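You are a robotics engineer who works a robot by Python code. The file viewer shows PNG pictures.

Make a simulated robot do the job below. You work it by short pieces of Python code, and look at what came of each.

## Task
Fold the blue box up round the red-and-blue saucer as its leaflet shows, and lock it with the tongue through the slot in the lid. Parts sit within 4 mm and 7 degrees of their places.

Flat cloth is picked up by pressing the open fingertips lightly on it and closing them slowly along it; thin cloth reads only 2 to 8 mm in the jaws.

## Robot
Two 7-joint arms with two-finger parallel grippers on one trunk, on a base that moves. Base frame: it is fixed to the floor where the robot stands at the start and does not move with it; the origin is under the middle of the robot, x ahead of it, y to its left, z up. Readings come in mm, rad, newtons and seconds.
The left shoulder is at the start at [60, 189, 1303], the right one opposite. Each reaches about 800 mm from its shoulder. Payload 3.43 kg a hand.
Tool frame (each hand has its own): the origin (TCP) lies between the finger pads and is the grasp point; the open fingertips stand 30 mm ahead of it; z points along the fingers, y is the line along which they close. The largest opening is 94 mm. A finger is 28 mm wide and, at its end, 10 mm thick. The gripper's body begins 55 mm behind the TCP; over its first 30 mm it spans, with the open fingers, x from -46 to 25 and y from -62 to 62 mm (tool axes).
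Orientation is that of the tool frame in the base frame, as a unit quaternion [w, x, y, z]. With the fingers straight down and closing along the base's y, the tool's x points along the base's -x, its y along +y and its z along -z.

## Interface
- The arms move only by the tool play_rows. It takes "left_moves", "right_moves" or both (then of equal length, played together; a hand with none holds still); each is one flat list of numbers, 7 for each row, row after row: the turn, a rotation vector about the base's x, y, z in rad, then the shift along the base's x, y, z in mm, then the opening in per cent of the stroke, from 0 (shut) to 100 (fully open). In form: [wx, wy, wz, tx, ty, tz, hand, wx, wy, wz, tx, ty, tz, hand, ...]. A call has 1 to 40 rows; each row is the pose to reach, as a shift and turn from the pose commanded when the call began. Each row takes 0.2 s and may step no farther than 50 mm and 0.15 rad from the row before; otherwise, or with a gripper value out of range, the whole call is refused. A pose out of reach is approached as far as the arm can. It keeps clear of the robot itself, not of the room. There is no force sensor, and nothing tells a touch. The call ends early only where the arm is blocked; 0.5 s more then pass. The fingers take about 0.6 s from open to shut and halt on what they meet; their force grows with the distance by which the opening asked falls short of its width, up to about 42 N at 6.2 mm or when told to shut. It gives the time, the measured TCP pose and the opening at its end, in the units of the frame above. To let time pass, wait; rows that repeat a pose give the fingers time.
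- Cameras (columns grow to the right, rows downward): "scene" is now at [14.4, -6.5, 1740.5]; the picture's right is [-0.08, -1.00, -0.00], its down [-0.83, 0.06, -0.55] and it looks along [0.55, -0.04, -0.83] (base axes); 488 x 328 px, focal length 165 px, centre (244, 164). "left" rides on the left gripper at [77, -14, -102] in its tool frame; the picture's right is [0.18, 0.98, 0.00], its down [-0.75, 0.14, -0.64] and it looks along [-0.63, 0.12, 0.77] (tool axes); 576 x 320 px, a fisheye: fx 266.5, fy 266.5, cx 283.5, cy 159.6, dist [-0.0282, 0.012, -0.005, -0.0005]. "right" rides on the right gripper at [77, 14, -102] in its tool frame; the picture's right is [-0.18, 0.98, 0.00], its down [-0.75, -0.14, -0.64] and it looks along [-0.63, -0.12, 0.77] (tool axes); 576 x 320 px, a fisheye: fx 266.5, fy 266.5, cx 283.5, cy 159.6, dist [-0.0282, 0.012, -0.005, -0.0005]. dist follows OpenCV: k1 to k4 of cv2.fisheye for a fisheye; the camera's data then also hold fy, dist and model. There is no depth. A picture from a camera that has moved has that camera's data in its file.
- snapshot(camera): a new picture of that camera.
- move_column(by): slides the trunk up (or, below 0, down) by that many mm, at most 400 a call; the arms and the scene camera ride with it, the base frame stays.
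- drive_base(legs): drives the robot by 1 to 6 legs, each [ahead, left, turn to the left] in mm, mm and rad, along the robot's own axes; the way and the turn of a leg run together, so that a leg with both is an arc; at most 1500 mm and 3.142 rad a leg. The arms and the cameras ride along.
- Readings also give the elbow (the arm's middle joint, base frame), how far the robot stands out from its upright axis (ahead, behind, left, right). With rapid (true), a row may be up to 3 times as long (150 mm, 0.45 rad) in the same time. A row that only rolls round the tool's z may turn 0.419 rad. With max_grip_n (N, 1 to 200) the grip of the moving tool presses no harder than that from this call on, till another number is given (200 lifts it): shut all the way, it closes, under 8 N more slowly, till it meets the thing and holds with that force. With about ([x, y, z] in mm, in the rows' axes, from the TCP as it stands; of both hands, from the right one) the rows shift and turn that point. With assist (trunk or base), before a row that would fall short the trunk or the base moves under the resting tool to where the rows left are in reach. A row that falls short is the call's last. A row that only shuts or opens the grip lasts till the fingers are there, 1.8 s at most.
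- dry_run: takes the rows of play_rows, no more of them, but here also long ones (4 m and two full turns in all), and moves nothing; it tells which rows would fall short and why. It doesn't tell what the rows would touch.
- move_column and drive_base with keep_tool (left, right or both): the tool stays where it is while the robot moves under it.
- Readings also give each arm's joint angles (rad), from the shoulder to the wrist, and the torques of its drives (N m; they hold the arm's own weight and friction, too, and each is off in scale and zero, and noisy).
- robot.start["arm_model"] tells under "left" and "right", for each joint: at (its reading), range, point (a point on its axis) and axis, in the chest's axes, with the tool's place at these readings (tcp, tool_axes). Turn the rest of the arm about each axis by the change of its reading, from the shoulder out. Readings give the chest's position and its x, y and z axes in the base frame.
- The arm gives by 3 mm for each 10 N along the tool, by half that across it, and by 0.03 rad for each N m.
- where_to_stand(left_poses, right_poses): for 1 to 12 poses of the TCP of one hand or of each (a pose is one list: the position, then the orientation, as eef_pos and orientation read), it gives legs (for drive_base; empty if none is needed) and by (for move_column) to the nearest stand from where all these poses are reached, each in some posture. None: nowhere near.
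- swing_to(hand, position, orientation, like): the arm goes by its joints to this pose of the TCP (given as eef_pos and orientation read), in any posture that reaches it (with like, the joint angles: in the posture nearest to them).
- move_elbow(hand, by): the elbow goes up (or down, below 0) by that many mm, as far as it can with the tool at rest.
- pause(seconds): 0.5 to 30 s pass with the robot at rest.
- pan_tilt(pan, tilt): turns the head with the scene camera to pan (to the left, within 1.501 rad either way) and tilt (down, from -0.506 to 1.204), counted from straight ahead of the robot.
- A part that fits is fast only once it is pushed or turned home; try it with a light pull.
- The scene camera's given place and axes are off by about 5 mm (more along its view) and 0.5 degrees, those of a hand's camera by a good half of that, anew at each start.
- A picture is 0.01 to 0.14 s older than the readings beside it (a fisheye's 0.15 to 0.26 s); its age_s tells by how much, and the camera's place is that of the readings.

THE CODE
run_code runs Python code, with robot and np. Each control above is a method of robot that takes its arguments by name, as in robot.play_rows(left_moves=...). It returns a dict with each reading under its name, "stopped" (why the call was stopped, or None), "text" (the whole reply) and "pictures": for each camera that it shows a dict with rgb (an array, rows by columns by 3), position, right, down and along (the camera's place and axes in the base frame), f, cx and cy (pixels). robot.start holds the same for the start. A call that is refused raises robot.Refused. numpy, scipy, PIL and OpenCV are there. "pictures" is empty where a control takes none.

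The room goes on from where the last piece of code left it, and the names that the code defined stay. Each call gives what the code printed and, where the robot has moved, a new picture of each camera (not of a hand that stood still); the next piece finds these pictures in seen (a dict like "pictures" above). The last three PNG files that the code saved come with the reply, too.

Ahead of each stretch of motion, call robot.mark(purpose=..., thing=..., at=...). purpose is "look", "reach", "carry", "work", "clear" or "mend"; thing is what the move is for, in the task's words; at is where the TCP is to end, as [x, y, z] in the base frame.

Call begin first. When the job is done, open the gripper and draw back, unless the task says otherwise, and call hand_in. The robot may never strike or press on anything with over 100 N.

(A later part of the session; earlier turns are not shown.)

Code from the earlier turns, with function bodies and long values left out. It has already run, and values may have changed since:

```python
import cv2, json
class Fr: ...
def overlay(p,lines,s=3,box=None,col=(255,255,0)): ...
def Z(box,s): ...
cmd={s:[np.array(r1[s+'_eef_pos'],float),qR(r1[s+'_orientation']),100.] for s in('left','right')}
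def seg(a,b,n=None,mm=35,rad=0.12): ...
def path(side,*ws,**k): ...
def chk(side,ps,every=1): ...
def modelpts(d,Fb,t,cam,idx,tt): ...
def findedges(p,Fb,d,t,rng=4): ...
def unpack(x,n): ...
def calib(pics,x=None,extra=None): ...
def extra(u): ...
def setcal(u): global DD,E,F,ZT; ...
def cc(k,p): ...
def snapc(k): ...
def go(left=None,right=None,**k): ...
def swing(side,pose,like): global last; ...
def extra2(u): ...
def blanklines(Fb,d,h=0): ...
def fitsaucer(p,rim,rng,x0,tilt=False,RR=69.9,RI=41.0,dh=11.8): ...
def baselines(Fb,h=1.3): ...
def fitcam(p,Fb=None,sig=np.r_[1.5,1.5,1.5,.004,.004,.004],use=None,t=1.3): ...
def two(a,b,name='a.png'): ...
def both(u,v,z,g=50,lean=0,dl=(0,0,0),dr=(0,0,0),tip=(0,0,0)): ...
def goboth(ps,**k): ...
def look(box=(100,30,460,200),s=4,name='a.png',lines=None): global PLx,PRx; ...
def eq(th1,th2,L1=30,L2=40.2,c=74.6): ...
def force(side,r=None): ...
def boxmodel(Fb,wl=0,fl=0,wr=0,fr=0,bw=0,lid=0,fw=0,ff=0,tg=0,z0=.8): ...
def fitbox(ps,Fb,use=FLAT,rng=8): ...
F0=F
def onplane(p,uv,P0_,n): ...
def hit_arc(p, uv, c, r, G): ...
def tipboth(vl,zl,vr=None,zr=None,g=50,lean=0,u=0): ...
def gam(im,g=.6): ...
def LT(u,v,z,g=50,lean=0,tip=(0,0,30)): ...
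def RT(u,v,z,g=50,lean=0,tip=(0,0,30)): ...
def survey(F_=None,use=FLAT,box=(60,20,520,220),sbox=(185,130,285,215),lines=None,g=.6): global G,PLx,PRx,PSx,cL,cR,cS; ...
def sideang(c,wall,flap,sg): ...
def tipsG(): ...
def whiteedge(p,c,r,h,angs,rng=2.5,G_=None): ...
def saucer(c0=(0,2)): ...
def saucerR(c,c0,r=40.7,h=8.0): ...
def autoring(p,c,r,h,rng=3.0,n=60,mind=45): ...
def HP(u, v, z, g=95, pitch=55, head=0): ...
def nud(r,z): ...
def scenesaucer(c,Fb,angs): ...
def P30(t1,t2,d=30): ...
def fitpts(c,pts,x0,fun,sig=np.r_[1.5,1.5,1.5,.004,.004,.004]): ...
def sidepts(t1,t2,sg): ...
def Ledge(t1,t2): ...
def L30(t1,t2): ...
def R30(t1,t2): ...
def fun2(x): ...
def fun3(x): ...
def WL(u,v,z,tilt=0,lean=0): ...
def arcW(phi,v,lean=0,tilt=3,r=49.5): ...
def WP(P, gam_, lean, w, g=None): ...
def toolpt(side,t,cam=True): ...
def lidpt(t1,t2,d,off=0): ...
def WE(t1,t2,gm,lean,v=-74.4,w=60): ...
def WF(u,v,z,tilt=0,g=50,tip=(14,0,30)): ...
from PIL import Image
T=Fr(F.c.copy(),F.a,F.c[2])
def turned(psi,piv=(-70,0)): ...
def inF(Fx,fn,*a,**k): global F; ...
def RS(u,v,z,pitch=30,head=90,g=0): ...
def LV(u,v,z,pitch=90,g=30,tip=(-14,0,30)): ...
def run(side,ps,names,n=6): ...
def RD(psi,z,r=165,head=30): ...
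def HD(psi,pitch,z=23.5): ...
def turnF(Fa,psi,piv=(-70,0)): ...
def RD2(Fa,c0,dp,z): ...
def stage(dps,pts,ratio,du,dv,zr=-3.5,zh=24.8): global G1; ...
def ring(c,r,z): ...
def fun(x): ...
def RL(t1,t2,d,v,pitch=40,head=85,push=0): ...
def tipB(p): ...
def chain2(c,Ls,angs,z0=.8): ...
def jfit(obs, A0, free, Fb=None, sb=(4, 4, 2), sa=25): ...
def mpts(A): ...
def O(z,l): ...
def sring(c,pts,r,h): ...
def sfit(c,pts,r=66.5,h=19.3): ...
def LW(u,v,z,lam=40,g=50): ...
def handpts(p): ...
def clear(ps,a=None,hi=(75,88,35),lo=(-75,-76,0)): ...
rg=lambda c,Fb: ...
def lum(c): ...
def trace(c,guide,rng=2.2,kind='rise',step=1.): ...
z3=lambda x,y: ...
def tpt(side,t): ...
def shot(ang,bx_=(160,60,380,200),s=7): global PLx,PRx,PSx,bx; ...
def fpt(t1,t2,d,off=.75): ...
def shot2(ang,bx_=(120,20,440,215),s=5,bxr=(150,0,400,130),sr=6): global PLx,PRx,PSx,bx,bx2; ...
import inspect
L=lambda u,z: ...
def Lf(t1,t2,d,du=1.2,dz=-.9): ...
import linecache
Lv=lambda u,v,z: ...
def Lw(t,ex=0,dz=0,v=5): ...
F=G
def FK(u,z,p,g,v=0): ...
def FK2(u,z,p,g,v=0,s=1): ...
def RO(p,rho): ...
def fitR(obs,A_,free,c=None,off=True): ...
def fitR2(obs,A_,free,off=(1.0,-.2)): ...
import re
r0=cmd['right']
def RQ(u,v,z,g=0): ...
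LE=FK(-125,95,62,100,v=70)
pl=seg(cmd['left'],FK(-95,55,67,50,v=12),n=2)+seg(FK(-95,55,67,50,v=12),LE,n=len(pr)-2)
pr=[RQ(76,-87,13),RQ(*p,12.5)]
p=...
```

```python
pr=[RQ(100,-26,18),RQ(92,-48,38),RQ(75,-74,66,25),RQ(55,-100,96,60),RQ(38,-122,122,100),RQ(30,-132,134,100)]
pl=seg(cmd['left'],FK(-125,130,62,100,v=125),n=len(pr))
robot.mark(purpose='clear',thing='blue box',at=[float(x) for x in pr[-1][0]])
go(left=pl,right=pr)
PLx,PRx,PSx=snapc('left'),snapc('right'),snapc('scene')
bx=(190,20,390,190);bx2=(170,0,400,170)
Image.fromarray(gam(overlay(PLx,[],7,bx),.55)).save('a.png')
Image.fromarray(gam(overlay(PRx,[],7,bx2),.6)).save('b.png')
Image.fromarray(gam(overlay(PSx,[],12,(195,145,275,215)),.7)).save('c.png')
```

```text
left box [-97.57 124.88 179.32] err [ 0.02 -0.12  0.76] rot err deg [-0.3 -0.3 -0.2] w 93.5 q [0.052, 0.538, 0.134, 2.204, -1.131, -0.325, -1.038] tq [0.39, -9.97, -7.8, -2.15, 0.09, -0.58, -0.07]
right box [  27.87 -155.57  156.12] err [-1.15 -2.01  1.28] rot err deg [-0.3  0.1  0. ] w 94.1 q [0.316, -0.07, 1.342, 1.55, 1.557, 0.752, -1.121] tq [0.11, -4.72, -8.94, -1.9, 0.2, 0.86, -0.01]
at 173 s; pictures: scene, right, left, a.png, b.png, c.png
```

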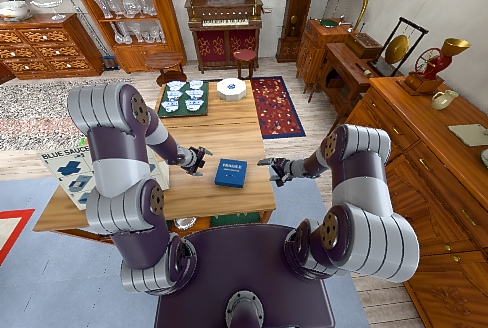

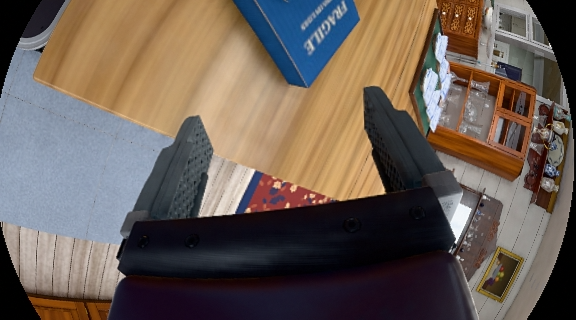

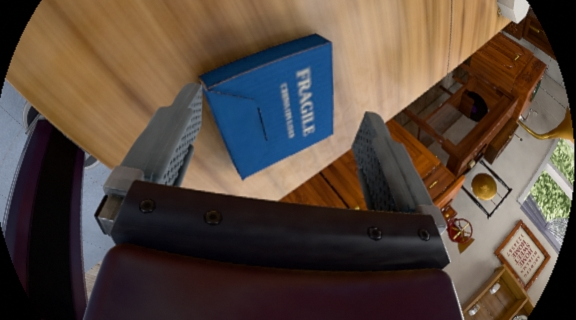

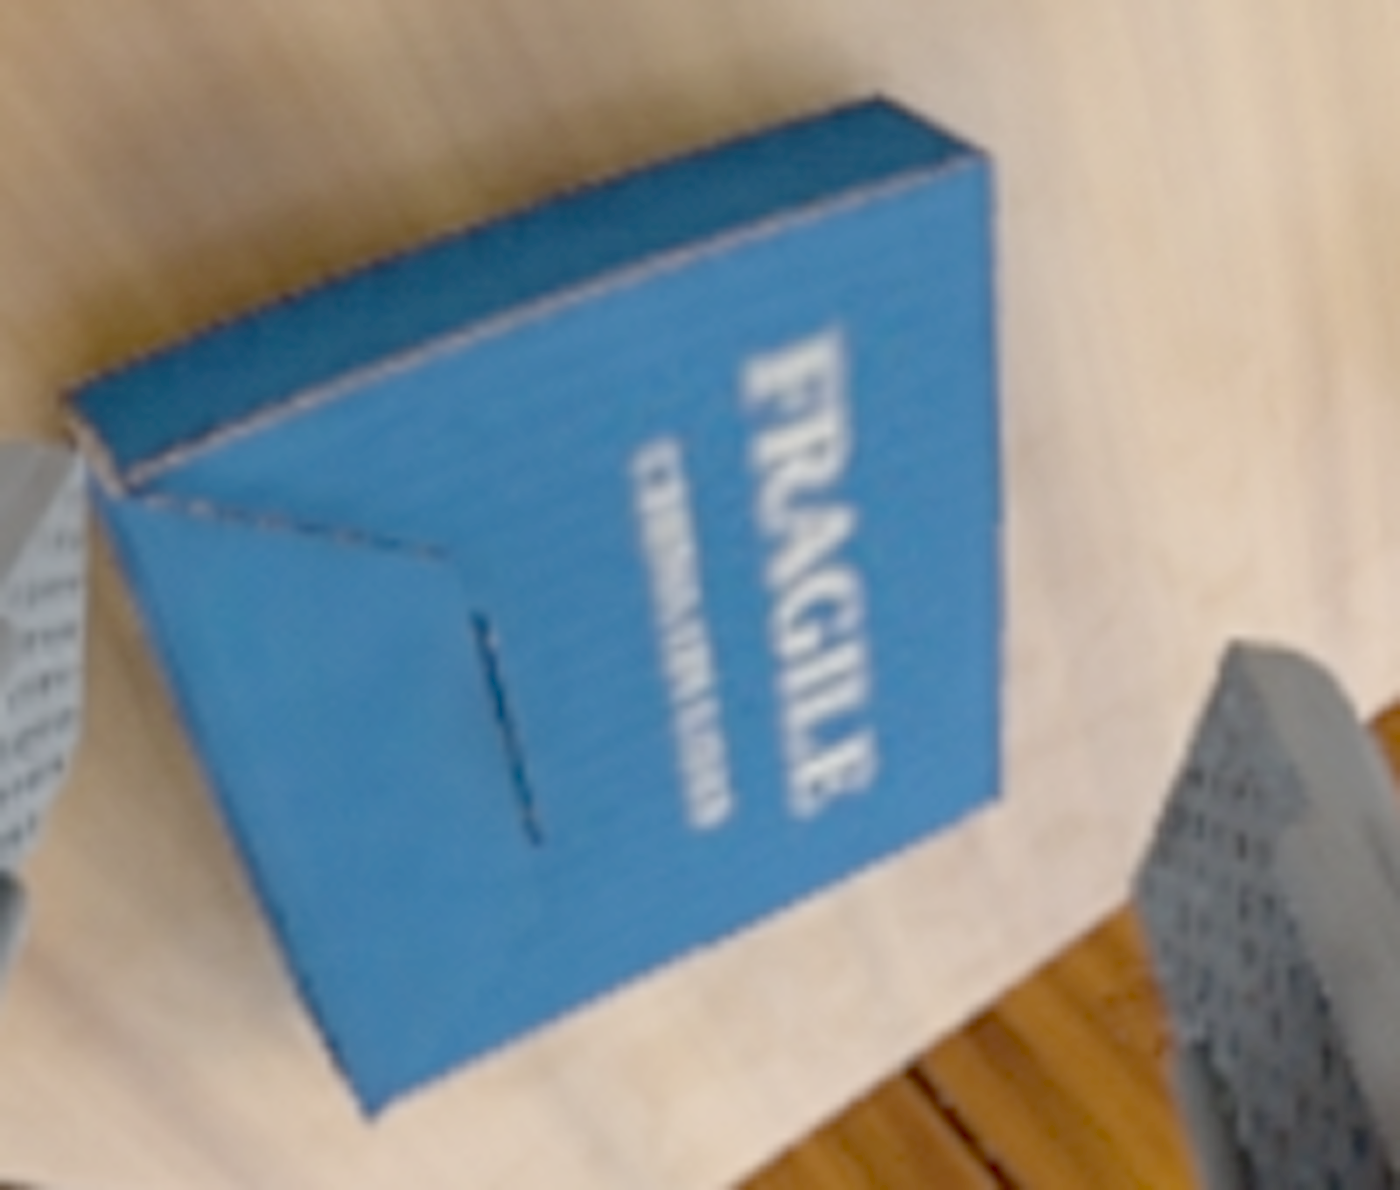

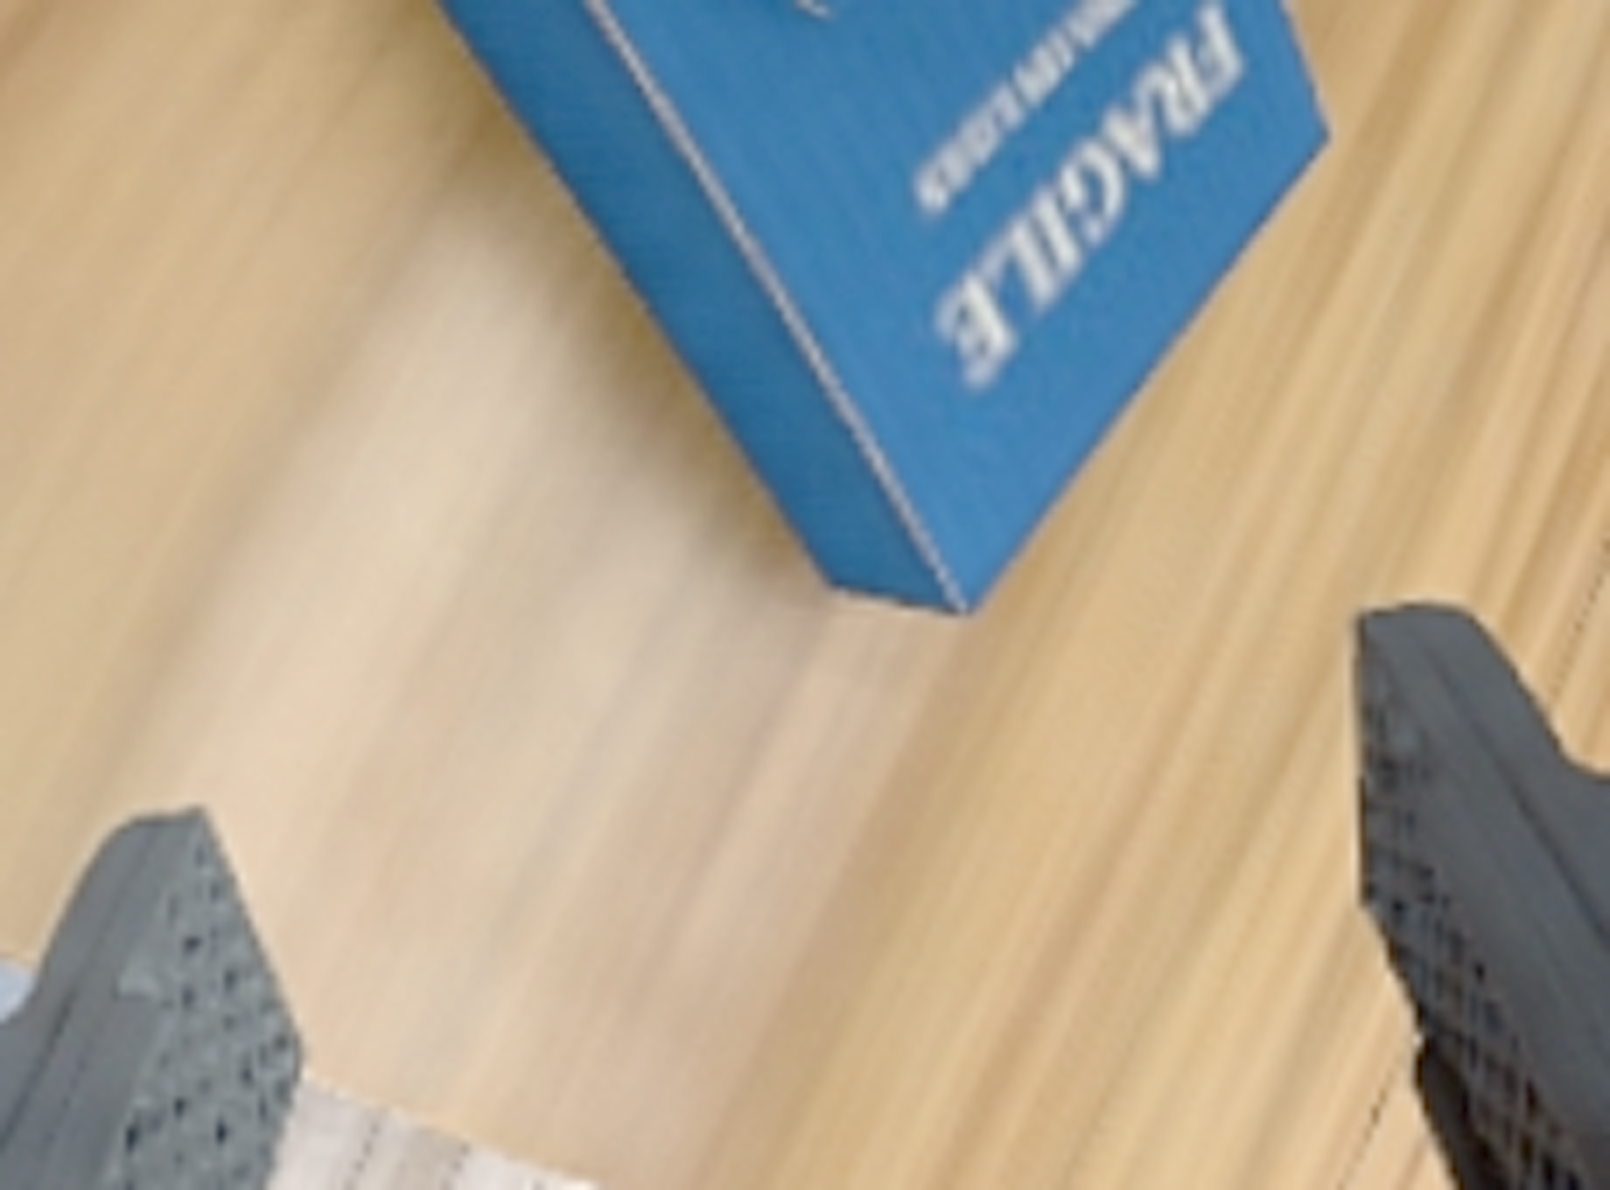

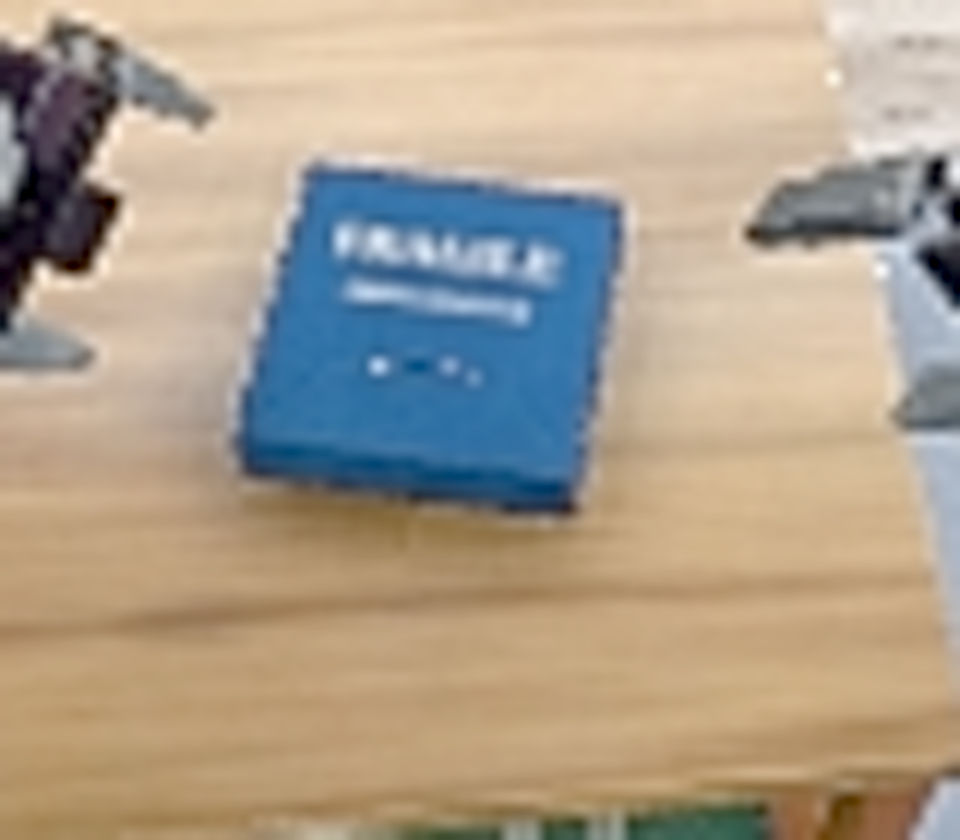

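```python
zl=Z(bx,7);zr=Z(bx2,7)
obsL=O(zl,[('l_fw0',(62,402)),('l_fw1',(120,492)),('l_bw0',(882,95)),('l_bw1',(992,158)),('r_bw1',(1001,800)),('r_fw1',(372,1120)),('l_fe',(452,556)),('l_slot',(476,612)),('r_slot',(535,845)),(('l_lid','l_bw1'),(400,368)),(('l_lid','l_bw1'),(700,247))])
obsR=O(zr,[('r_bw0',(832,587)),('r_bw1',(965,613)),('l_bw1',(1330,135)),('r_fe',(829,15)),(('r_lid','r_bw1'),(595,2)),(('r_bn','r_bf'),(440,2)),(('l_lid','l_bw1'),(1283,2))])
Fg=Fr((546,-128),np.radians(-29),F.c[2])
A0=dict(wl=91,fl=89,wr=91,fr=89,bw=91,lid=89,fw=90,ff=90,tg=90)
G,A,C=jfit({'L':obsL,'R':obsR},A0,['fw','ff','bw','lid'],Fg,sb=(30,30,15))
print('pose',G.c.round(1),round(np.degrees(G.a),1),'from start',np.linalg.norm(G.c[:2]-F0.c[:2]).round(1),round(np.degrees(G.a-F0.a),1))
print({k:np.round(v,1) for k,v in mpts(A).items() if k in('l_fw1','l_fe','l_t1','l_slot','l_lid','l_bw1')})
ln=boxmodel(G,*[A[k] for k in('wl','fl','wr','fr','bw','lid','fw','ff','tg')])
Image.fromarray(gam(overlay(C['L'],ln,7,bx),.55)).save('a.png')
Image.fromarray(gam(overlay(C['R'],ln,7,(220,0,380,100)),.6)).save('b.png')
Image.fromarray(np.vstack([cv2.resize(robot.start['pictures']['scene']['rgb'],None,fx=2,fy=2),cv2.resize(PSx['rgb'],None,fx=2,fy=2)])).save('c.png')
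```

```text
shift [ 7.4  -8.46 -2.28] +- [1.39 1.15 0.24] {'fw': (91.7, 1.3), 'ff': (90.1, 1.6), 'bw': (90.7, 1.4), 'lid': (89.4, 1.4)} rms 0.48 max 1.4 19
pose [ 548.4 -139.   819.5] -31.3 from start 23.7 -13.2
{'l_bw1': array([74.6, 74.7, 33.8]), 'l_lid': array([-70.6,  74.7,  33.6]), 'l_slot': array([-28.7,  27. ,  33.7]), 'l_fw1': array([-74. ,  74.7,  35.5]), 'l_fe': array([-29.2,  39.5,  34.1]), 'l_t1': array([-29.7,  19. ,  19.1])}
at 173 s; pictures: a.png, b.png, c.png
```

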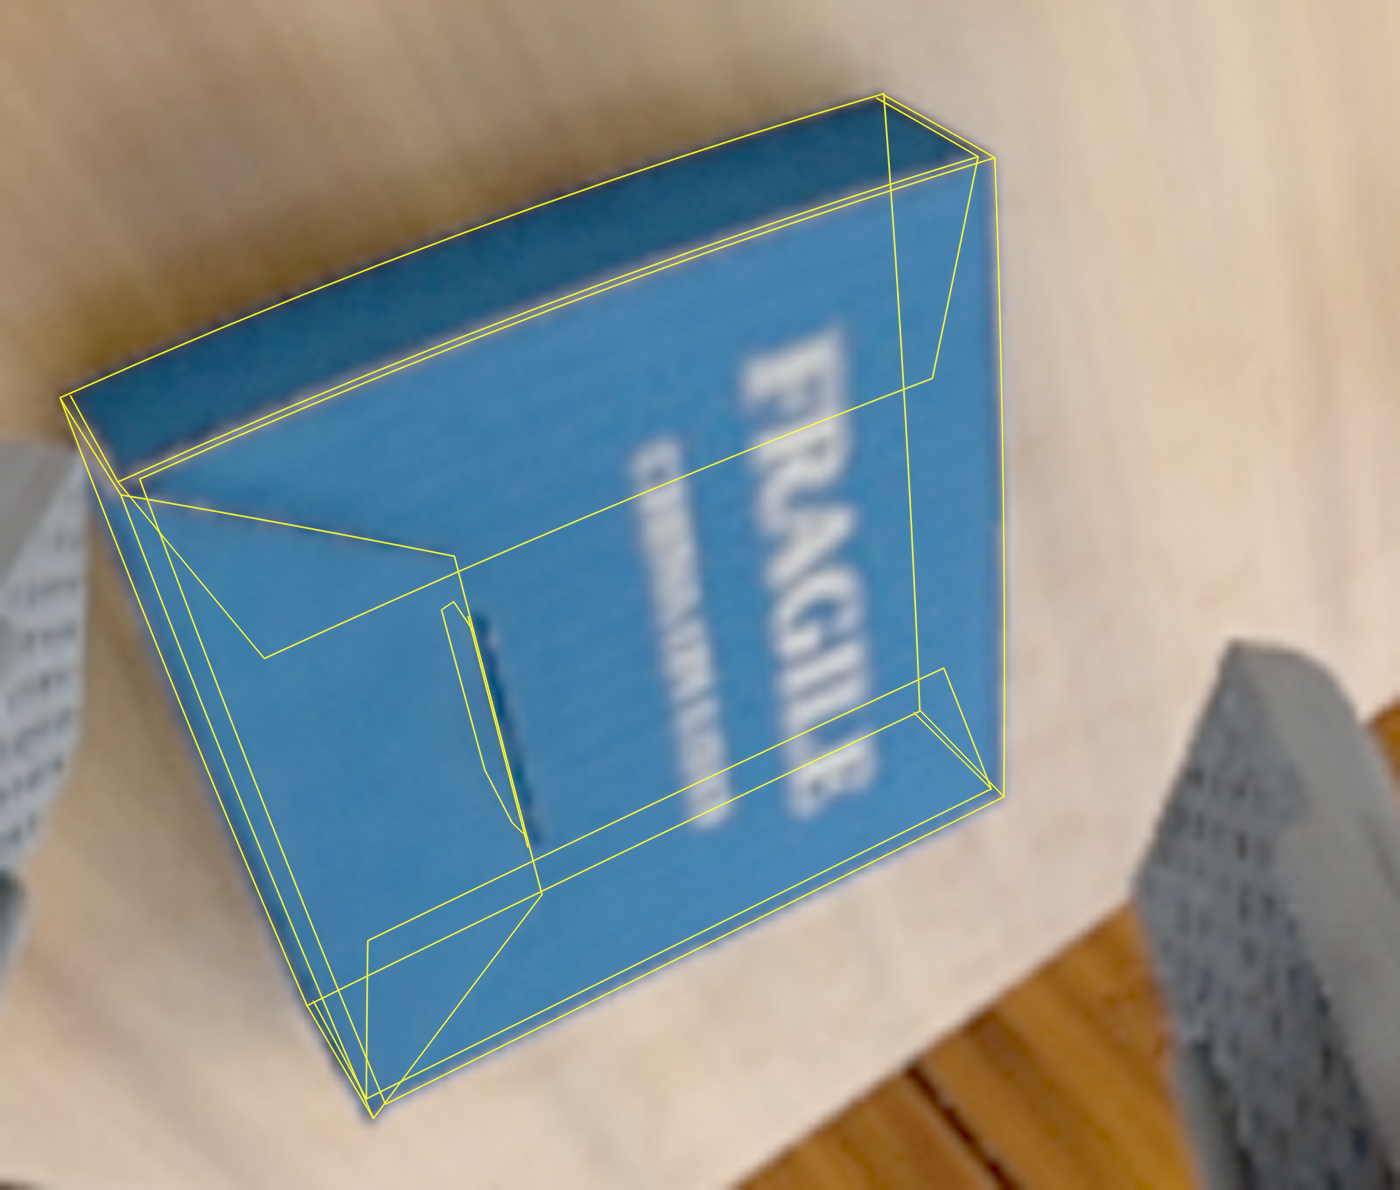

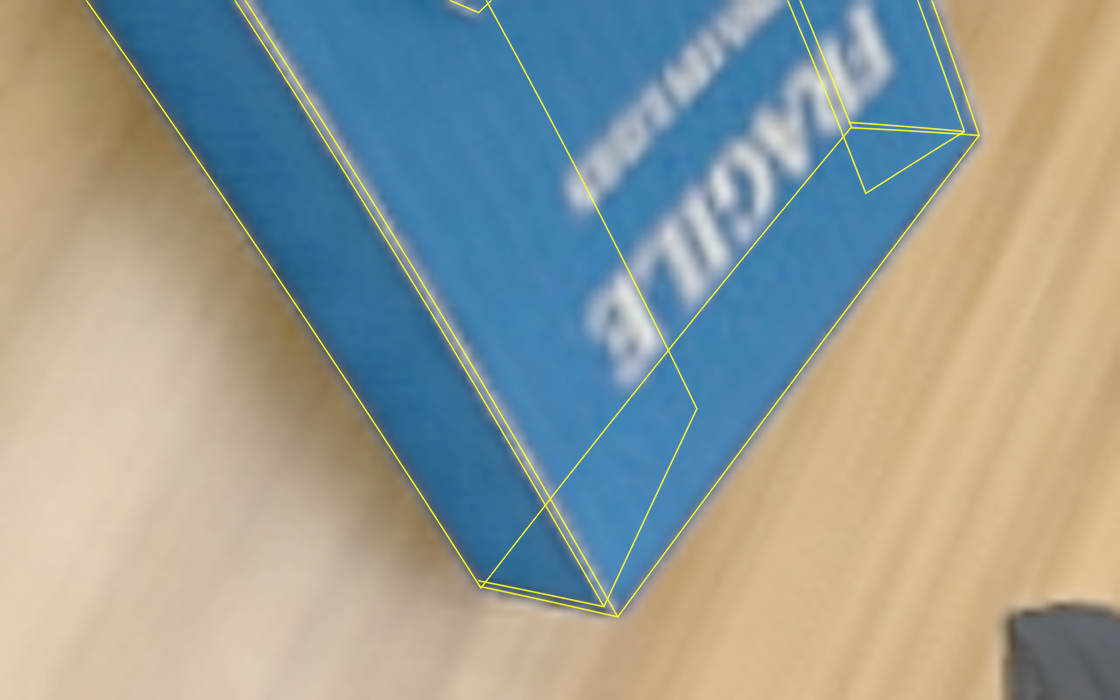

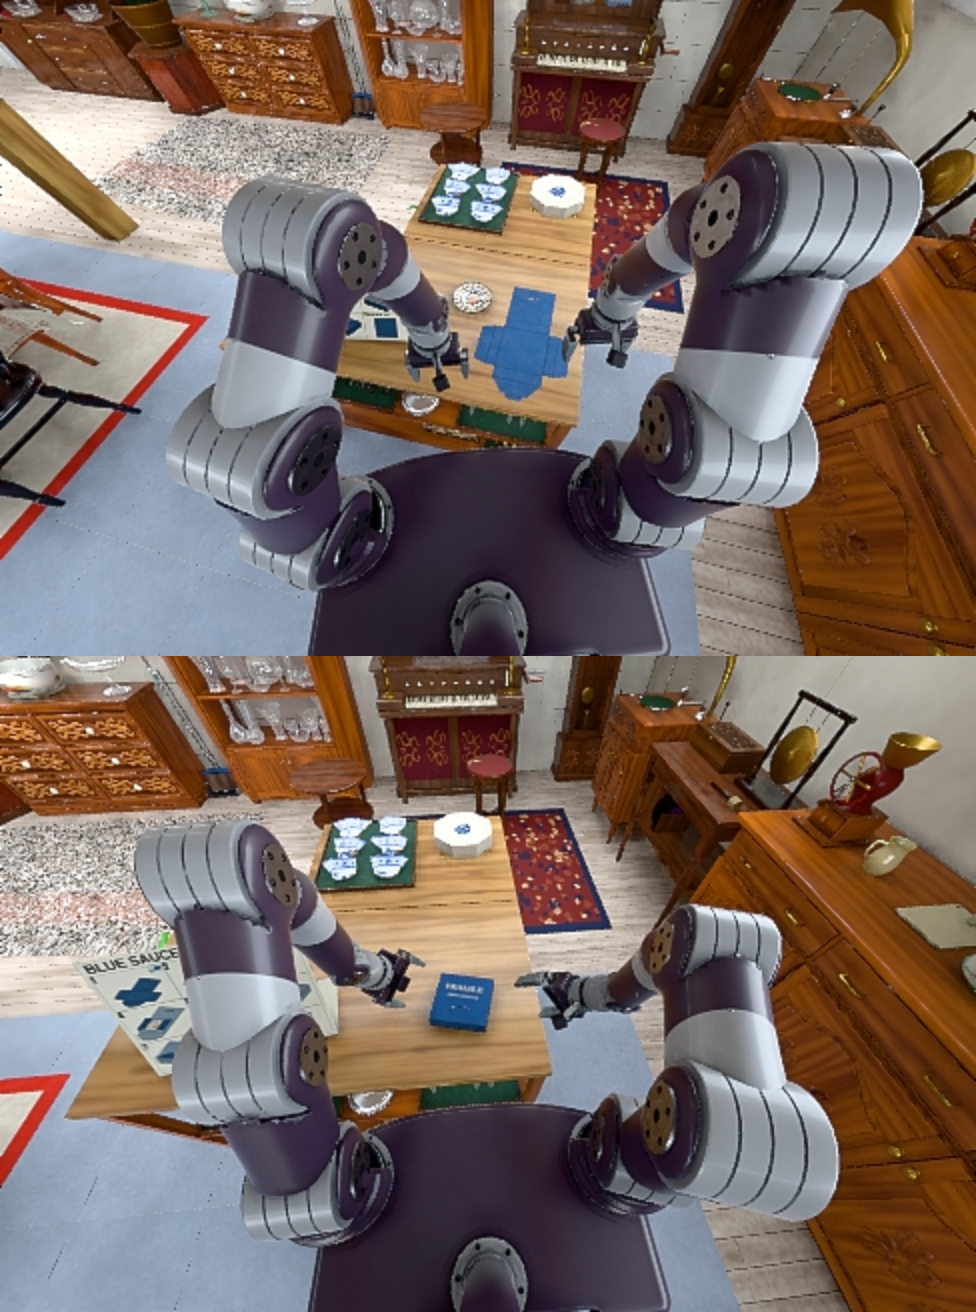

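Request:
hand_in()

```text
Handed in.
```

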